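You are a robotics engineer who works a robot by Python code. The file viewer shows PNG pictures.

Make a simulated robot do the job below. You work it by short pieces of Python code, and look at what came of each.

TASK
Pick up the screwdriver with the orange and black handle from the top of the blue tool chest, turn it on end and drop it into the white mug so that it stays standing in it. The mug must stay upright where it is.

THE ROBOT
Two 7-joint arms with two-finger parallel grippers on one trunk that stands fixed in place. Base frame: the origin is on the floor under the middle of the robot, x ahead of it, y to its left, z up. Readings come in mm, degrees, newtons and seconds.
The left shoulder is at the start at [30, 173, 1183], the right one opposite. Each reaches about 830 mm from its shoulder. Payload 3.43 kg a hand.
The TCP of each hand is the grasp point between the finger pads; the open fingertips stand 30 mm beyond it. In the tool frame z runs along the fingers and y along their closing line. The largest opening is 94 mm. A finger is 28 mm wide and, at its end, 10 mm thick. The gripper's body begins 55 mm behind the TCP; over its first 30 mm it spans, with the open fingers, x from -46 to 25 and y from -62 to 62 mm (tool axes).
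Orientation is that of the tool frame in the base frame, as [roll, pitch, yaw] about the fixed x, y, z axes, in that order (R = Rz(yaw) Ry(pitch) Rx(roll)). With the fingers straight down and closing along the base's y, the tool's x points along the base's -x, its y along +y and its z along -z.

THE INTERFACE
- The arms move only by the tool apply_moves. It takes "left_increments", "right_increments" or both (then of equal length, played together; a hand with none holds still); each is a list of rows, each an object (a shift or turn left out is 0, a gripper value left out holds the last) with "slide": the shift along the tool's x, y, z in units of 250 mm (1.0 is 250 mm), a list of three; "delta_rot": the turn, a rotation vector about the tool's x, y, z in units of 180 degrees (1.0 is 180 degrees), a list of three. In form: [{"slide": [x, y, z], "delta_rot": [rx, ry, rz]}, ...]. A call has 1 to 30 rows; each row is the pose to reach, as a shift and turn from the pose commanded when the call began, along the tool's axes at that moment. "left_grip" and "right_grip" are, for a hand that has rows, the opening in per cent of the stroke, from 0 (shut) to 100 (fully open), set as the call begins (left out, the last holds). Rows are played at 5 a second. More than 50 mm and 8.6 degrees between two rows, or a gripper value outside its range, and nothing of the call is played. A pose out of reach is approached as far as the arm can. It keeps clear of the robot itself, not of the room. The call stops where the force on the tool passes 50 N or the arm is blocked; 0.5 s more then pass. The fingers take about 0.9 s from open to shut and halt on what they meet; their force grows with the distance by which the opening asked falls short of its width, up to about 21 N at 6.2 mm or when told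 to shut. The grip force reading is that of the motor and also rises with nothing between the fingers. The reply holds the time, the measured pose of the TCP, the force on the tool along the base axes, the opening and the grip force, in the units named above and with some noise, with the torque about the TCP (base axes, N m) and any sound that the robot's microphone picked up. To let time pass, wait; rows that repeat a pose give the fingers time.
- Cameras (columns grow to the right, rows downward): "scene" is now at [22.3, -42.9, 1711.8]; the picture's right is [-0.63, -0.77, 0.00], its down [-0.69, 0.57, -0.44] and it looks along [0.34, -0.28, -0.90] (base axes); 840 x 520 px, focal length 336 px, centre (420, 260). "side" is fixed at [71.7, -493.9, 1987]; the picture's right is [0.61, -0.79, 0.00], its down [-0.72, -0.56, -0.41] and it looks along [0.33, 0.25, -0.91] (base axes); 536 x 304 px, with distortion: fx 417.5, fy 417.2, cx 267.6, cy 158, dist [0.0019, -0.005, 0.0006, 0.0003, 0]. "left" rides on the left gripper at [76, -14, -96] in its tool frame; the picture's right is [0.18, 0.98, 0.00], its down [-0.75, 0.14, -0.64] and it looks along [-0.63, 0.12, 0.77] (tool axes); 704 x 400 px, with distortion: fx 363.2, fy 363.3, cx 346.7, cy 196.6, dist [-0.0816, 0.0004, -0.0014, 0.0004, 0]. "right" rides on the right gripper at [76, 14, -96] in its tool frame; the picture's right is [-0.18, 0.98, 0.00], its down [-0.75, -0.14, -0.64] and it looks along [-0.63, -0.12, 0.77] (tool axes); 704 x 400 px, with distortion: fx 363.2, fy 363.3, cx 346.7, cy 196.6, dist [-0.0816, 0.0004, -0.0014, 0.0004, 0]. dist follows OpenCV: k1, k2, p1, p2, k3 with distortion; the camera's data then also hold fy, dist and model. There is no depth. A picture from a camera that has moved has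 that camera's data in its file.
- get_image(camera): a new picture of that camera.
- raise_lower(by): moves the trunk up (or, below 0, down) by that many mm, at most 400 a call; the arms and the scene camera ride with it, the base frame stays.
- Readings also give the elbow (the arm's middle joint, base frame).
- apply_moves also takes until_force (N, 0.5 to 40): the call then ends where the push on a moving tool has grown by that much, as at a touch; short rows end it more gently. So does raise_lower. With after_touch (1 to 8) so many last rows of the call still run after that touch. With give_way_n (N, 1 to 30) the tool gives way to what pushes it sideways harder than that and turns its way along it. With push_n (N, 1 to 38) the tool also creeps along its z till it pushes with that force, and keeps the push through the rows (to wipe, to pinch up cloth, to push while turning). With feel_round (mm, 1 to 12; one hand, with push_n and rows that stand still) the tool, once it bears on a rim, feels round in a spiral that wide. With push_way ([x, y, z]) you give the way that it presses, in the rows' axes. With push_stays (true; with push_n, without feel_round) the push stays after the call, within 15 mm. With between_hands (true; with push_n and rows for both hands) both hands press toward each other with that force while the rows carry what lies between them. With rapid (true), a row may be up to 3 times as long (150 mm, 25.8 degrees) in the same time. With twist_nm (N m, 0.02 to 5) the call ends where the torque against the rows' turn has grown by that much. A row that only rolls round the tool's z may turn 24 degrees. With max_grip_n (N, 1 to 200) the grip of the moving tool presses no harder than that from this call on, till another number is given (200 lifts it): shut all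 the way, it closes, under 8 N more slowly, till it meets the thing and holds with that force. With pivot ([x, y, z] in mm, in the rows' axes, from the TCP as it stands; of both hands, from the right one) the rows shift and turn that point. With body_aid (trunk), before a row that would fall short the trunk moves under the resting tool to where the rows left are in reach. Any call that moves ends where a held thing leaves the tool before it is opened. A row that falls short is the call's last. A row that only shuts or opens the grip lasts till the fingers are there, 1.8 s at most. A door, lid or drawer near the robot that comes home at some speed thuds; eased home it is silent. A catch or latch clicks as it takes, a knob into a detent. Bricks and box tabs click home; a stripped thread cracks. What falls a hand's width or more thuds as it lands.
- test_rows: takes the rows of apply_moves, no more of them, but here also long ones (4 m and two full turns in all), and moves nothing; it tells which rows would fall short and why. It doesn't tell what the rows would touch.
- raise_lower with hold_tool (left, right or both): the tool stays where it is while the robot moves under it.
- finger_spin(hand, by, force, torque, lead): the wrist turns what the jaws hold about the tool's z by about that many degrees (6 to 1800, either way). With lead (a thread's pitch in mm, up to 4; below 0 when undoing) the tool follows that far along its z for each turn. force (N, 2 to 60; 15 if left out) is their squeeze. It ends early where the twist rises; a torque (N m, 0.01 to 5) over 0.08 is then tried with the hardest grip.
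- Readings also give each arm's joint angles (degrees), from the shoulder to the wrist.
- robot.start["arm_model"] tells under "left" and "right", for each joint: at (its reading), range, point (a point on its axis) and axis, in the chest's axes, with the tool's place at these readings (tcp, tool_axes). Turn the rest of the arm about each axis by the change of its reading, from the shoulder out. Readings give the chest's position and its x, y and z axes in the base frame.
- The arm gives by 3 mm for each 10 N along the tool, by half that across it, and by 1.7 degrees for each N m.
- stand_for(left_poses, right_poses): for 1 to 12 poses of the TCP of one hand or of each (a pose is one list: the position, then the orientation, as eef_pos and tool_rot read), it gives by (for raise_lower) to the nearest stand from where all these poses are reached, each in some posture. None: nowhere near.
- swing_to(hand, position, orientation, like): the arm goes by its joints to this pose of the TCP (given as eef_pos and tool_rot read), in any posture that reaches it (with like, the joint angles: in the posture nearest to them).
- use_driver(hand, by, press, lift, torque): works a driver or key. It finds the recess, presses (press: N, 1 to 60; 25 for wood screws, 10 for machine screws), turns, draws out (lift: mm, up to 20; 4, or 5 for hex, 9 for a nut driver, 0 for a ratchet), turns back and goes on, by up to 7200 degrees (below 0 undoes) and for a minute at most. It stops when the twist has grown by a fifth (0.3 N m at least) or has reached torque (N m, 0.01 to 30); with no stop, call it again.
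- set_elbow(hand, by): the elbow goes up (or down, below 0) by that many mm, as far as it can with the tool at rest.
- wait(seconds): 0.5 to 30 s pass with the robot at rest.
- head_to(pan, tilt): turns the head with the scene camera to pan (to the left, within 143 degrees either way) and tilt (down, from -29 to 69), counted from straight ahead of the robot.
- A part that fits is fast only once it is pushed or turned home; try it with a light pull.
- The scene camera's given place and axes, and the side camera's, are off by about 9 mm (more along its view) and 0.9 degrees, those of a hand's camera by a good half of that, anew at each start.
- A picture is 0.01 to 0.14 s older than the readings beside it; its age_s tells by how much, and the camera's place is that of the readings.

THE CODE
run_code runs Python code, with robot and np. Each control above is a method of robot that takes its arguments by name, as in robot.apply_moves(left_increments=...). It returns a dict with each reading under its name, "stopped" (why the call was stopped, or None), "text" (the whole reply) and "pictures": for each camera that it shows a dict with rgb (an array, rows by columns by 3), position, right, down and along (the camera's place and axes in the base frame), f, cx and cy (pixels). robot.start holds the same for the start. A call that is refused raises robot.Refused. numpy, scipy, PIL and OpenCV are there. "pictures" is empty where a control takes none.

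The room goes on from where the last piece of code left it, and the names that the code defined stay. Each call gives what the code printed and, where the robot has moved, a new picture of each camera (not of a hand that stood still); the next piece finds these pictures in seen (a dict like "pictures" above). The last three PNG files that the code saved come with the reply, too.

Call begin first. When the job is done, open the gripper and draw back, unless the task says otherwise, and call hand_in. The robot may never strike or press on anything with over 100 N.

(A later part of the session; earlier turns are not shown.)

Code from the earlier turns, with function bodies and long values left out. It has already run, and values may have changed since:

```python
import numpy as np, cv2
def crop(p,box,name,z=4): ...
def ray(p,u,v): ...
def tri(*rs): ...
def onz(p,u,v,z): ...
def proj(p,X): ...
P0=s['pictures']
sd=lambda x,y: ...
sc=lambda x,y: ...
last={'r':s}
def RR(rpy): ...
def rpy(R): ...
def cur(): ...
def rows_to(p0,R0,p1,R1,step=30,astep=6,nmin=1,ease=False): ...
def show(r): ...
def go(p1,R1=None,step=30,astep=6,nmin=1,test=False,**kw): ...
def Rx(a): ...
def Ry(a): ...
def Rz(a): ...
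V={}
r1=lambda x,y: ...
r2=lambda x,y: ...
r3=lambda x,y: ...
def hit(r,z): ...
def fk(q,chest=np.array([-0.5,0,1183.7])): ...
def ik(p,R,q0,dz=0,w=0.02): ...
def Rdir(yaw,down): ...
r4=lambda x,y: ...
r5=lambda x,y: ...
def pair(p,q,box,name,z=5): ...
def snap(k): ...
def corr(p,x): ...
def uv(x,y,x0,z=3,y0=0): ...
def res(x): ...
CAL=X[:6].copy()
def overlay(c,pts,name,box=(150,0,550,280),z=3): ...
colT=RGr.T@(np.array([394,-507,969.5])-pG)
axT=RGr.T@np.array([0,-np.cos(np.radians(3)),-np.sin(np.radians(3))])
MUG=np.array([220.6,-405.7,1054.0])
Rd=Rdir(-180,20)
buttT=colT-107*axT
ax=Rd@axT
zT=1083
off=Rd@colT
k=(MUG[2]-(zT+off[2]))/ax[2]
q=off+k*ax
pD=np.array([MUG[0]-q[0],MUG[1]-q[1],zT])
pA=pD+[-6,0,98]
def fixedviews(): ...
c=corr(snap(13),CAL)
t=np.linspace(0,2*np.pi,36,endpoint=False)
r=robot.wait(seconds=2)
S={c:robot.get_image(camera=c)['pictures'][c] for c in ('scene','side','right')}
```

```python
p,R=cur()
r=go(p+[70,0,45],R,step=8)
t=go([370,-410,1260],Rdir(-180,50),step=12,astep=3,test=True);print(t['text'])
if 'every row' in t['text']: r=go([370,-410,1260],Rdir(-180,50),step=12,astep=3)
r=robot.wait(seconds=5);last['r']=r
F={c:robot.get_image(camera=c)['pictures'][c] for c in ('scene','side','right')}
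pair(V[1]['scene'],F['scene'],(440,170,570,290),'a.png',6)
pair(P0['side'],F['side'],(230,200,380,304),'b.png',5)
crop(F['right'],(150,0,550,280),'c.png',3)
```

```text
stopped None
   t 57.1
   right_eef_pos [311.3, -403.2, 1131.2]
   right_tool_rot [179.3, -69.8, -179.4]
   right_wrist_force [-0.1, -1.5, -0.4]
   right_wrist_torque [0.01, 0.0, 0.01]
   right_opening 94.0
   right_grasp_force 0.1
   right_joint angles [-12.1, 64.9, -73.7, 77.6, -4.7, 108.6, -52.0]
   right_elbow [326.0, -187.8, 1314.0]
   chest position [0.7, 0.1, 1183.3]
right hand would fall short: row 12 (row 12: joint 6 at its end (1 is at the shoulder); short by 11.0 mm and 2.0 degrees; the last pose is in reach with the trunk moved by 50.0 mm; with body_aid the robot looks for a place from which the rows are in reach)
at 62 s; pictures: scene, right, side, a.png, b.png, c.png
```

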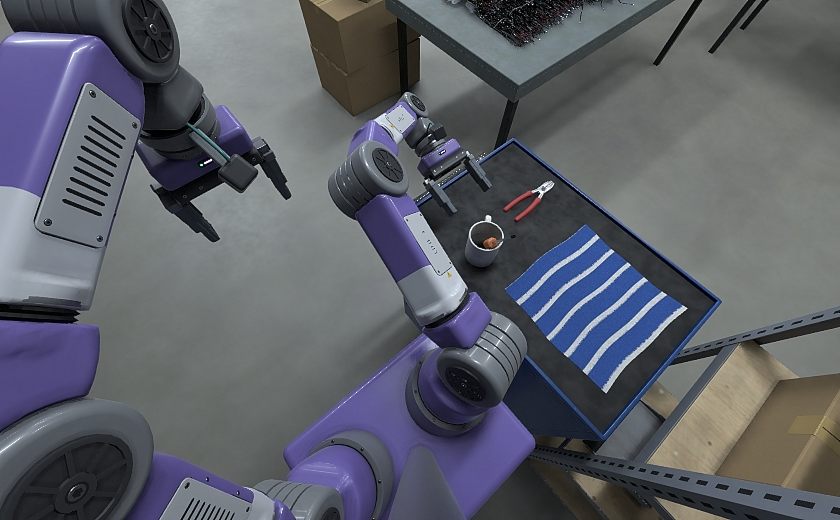

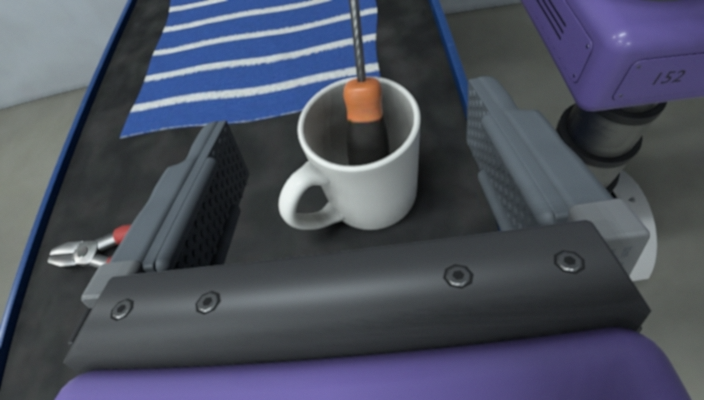

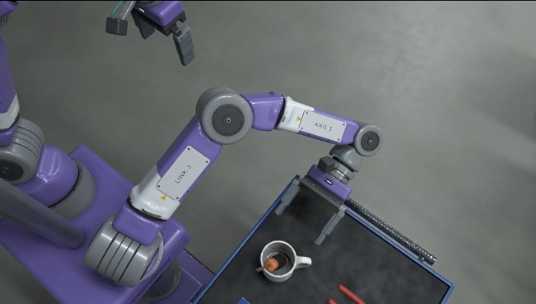

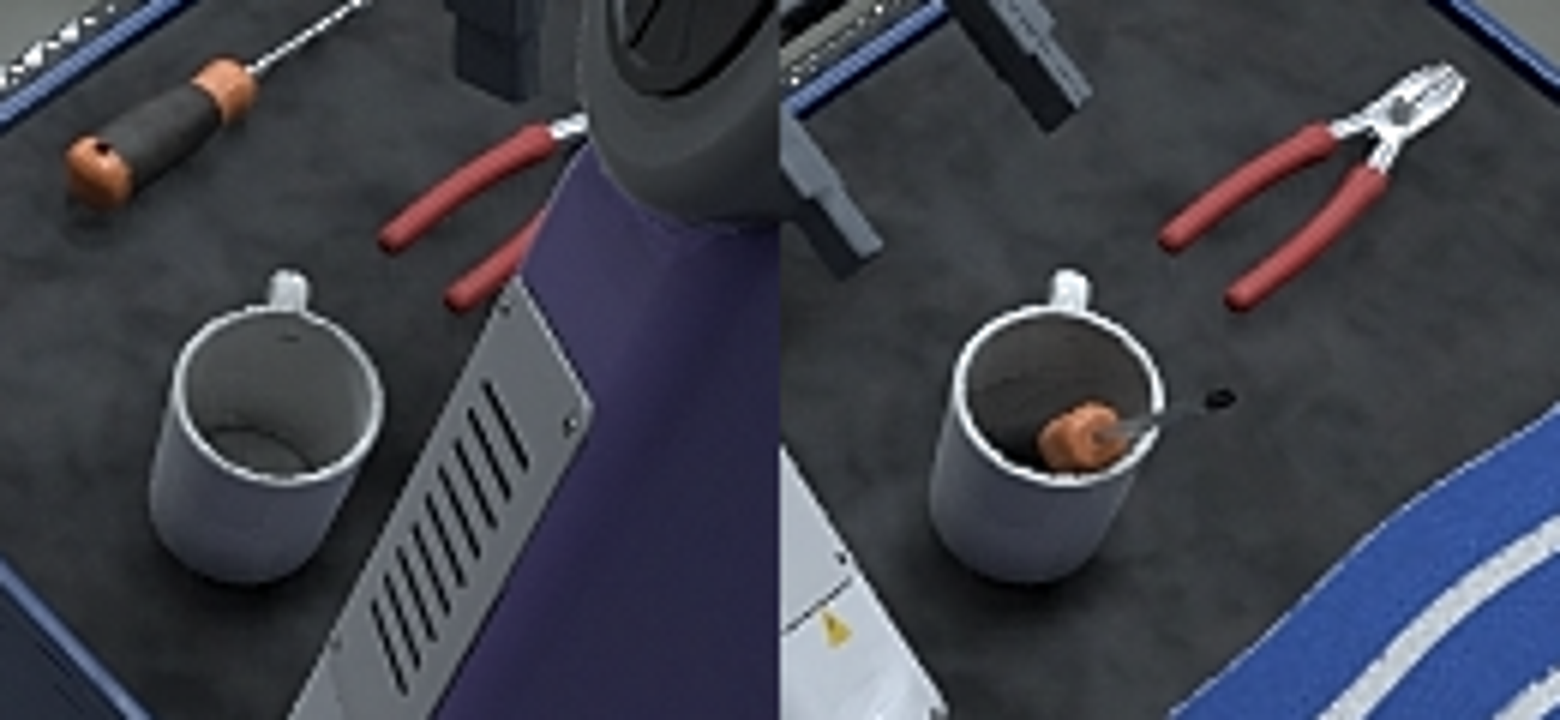

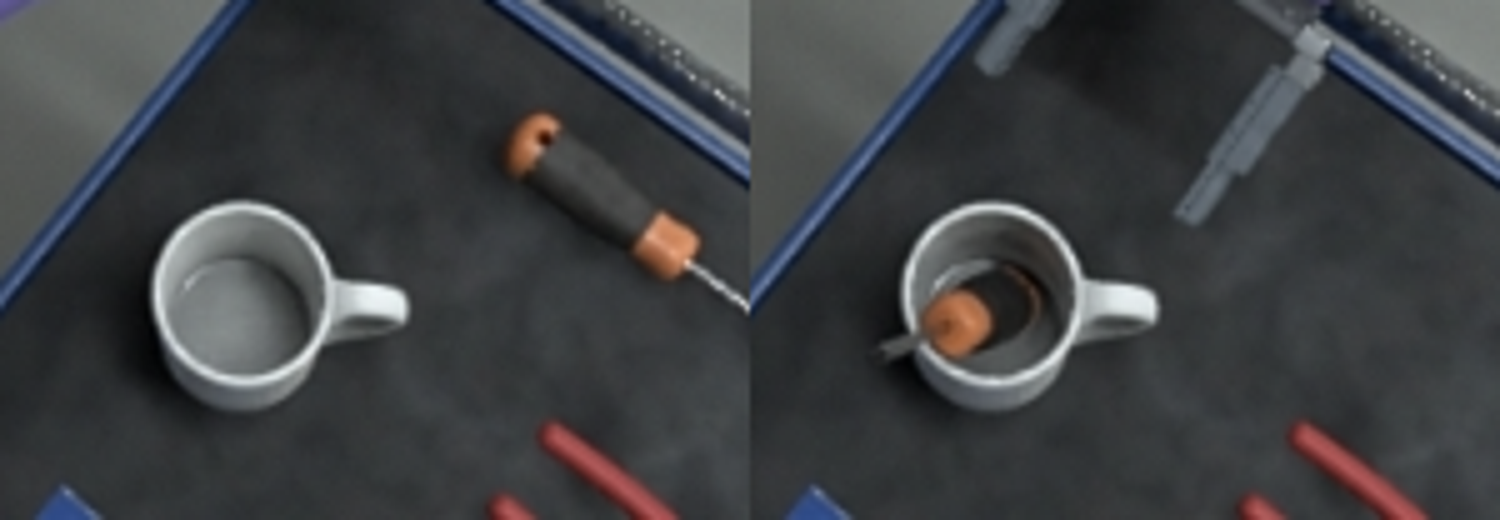

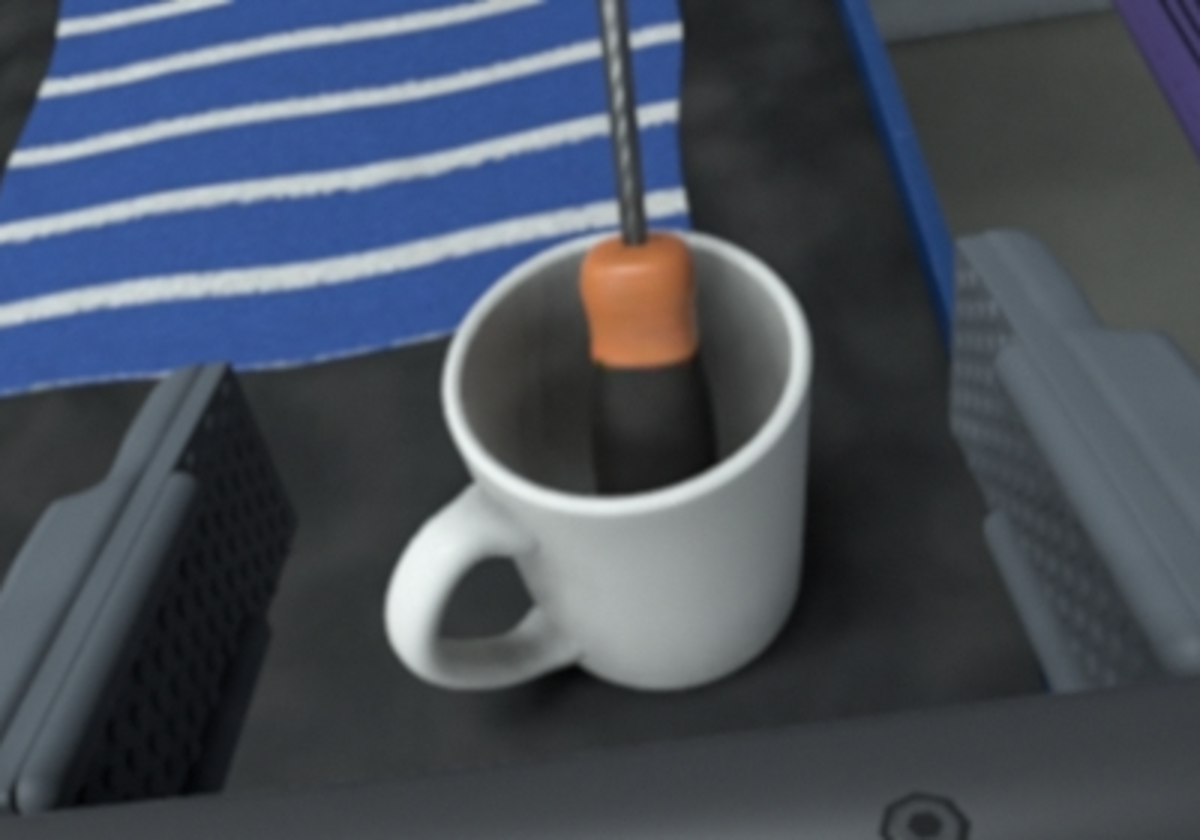

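```python
tip,_=tri(ray(F['scene'],*uv(1222-780,399,440,6,170)),ray(F['side'],*uv(882-750,351,230,5,200)))
col,_=tri(ray(F['scene'],*uv(1100-780,437,440,6,170)),ray(F['side'],*uv(948-750,326,230,5,200)))
d=tip-col;print(tip,col,np.linalg.norm(d),'lean',np.degrees(np.arccos(d[2]/np.linalg.norm(d))))
t=go([370,-410,1230],Rdir(-180,70),step=12,astep=3,test=True);print(t['text'])
if 'every row' in t['text']: r=go([370,-410,1230],Rdir(-180,70),step=12,astep=3)
r=robot.wait(seconds=3);last['r']=r
G={c:robot.get_image(camera=c)['pictures'][c] for c in ('scene','side')}
pair(F['scene'],G['scene'],(440,170,570,290),'a.png',6)
```

```text
[ 165.1 -390.4 1146.4] [ 202.  -395.9 1062.1] 92.17848760798091 lean 23.841943326128348
every row is in reach
stopped None
   t 65.8
   right_eef_pos [368.2, -410.5, 1229.6]
   right_tool_rot [-179.9, -20.1, -180.0]
   right_wrist_force [-0.4, 0.3, 0.2]
   right_wrist_torque [0.01, -0.03, 0.0]
   right_opening 94.0
   right_grasp_force 0.0
   right_joint angles [-27.6, 39.0, -82.9, 76.6, 10.6, 94.5, -47.5]
   right_elbow [226.0, -197.2, 1437.8]
   chest position [0.4, 0.1, 1183.1]
at 69 s; pictures: scene, right, side, a.png
```

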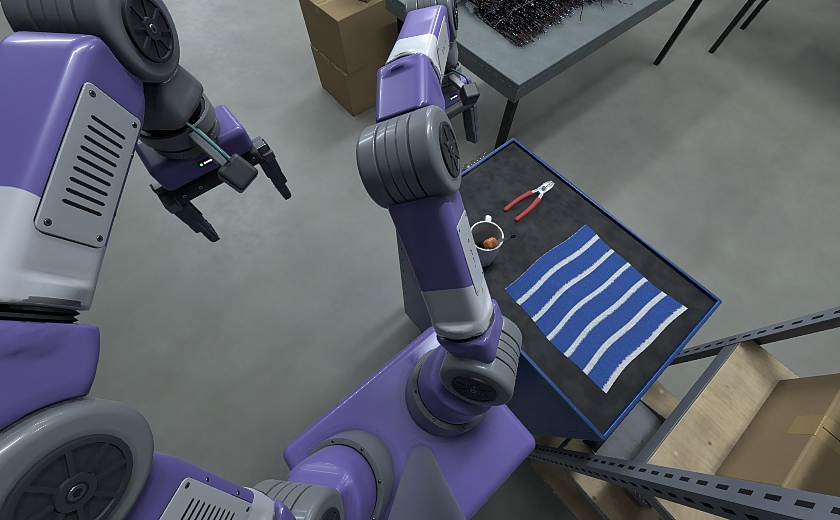

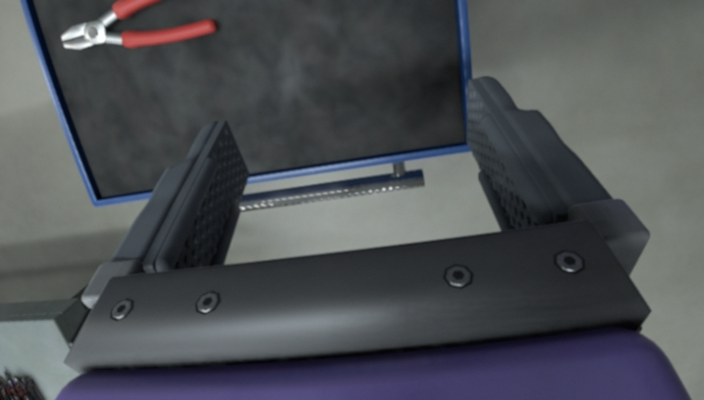

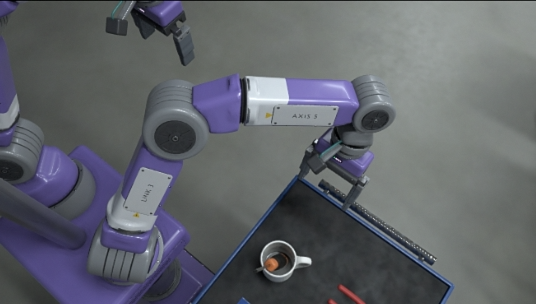

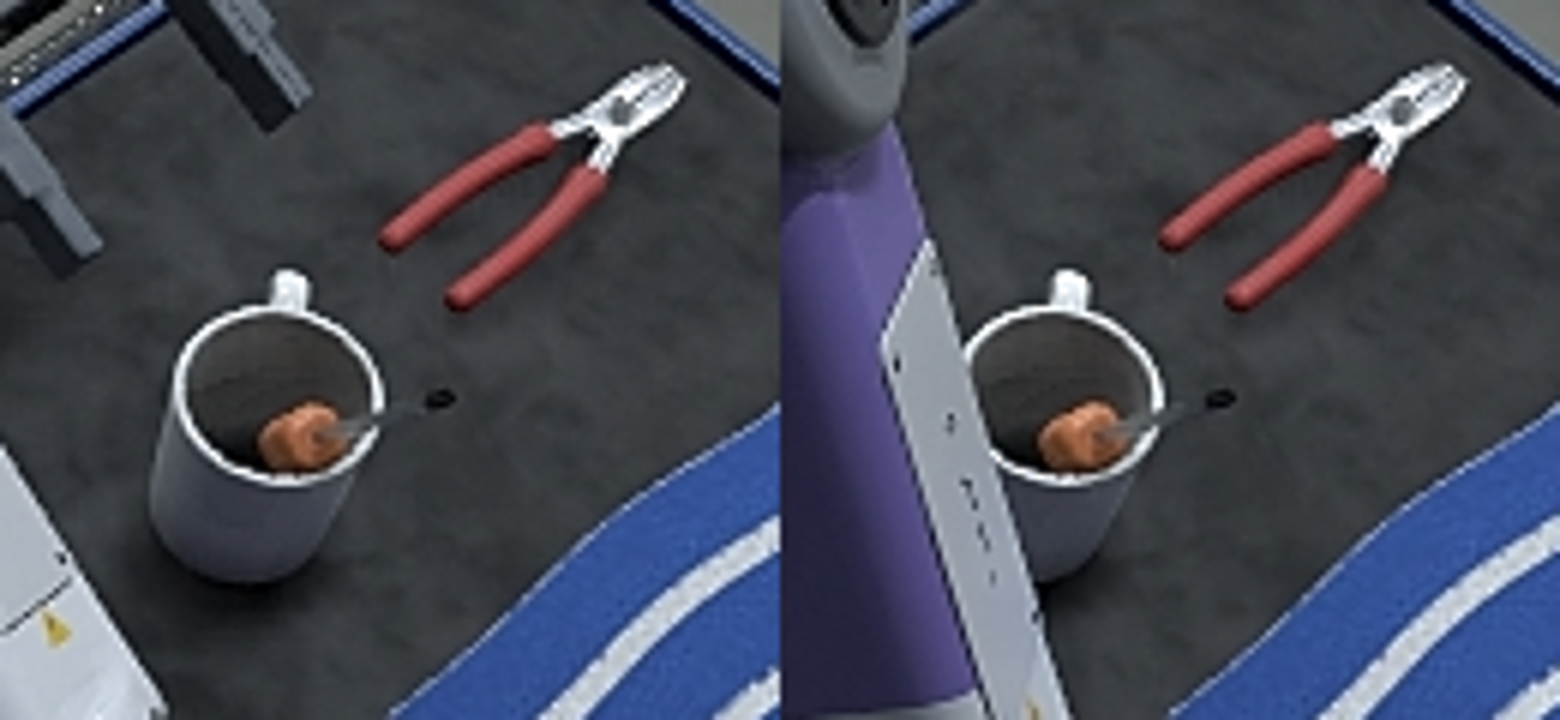

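Request:
hand_in()

```text
Handed in.
```

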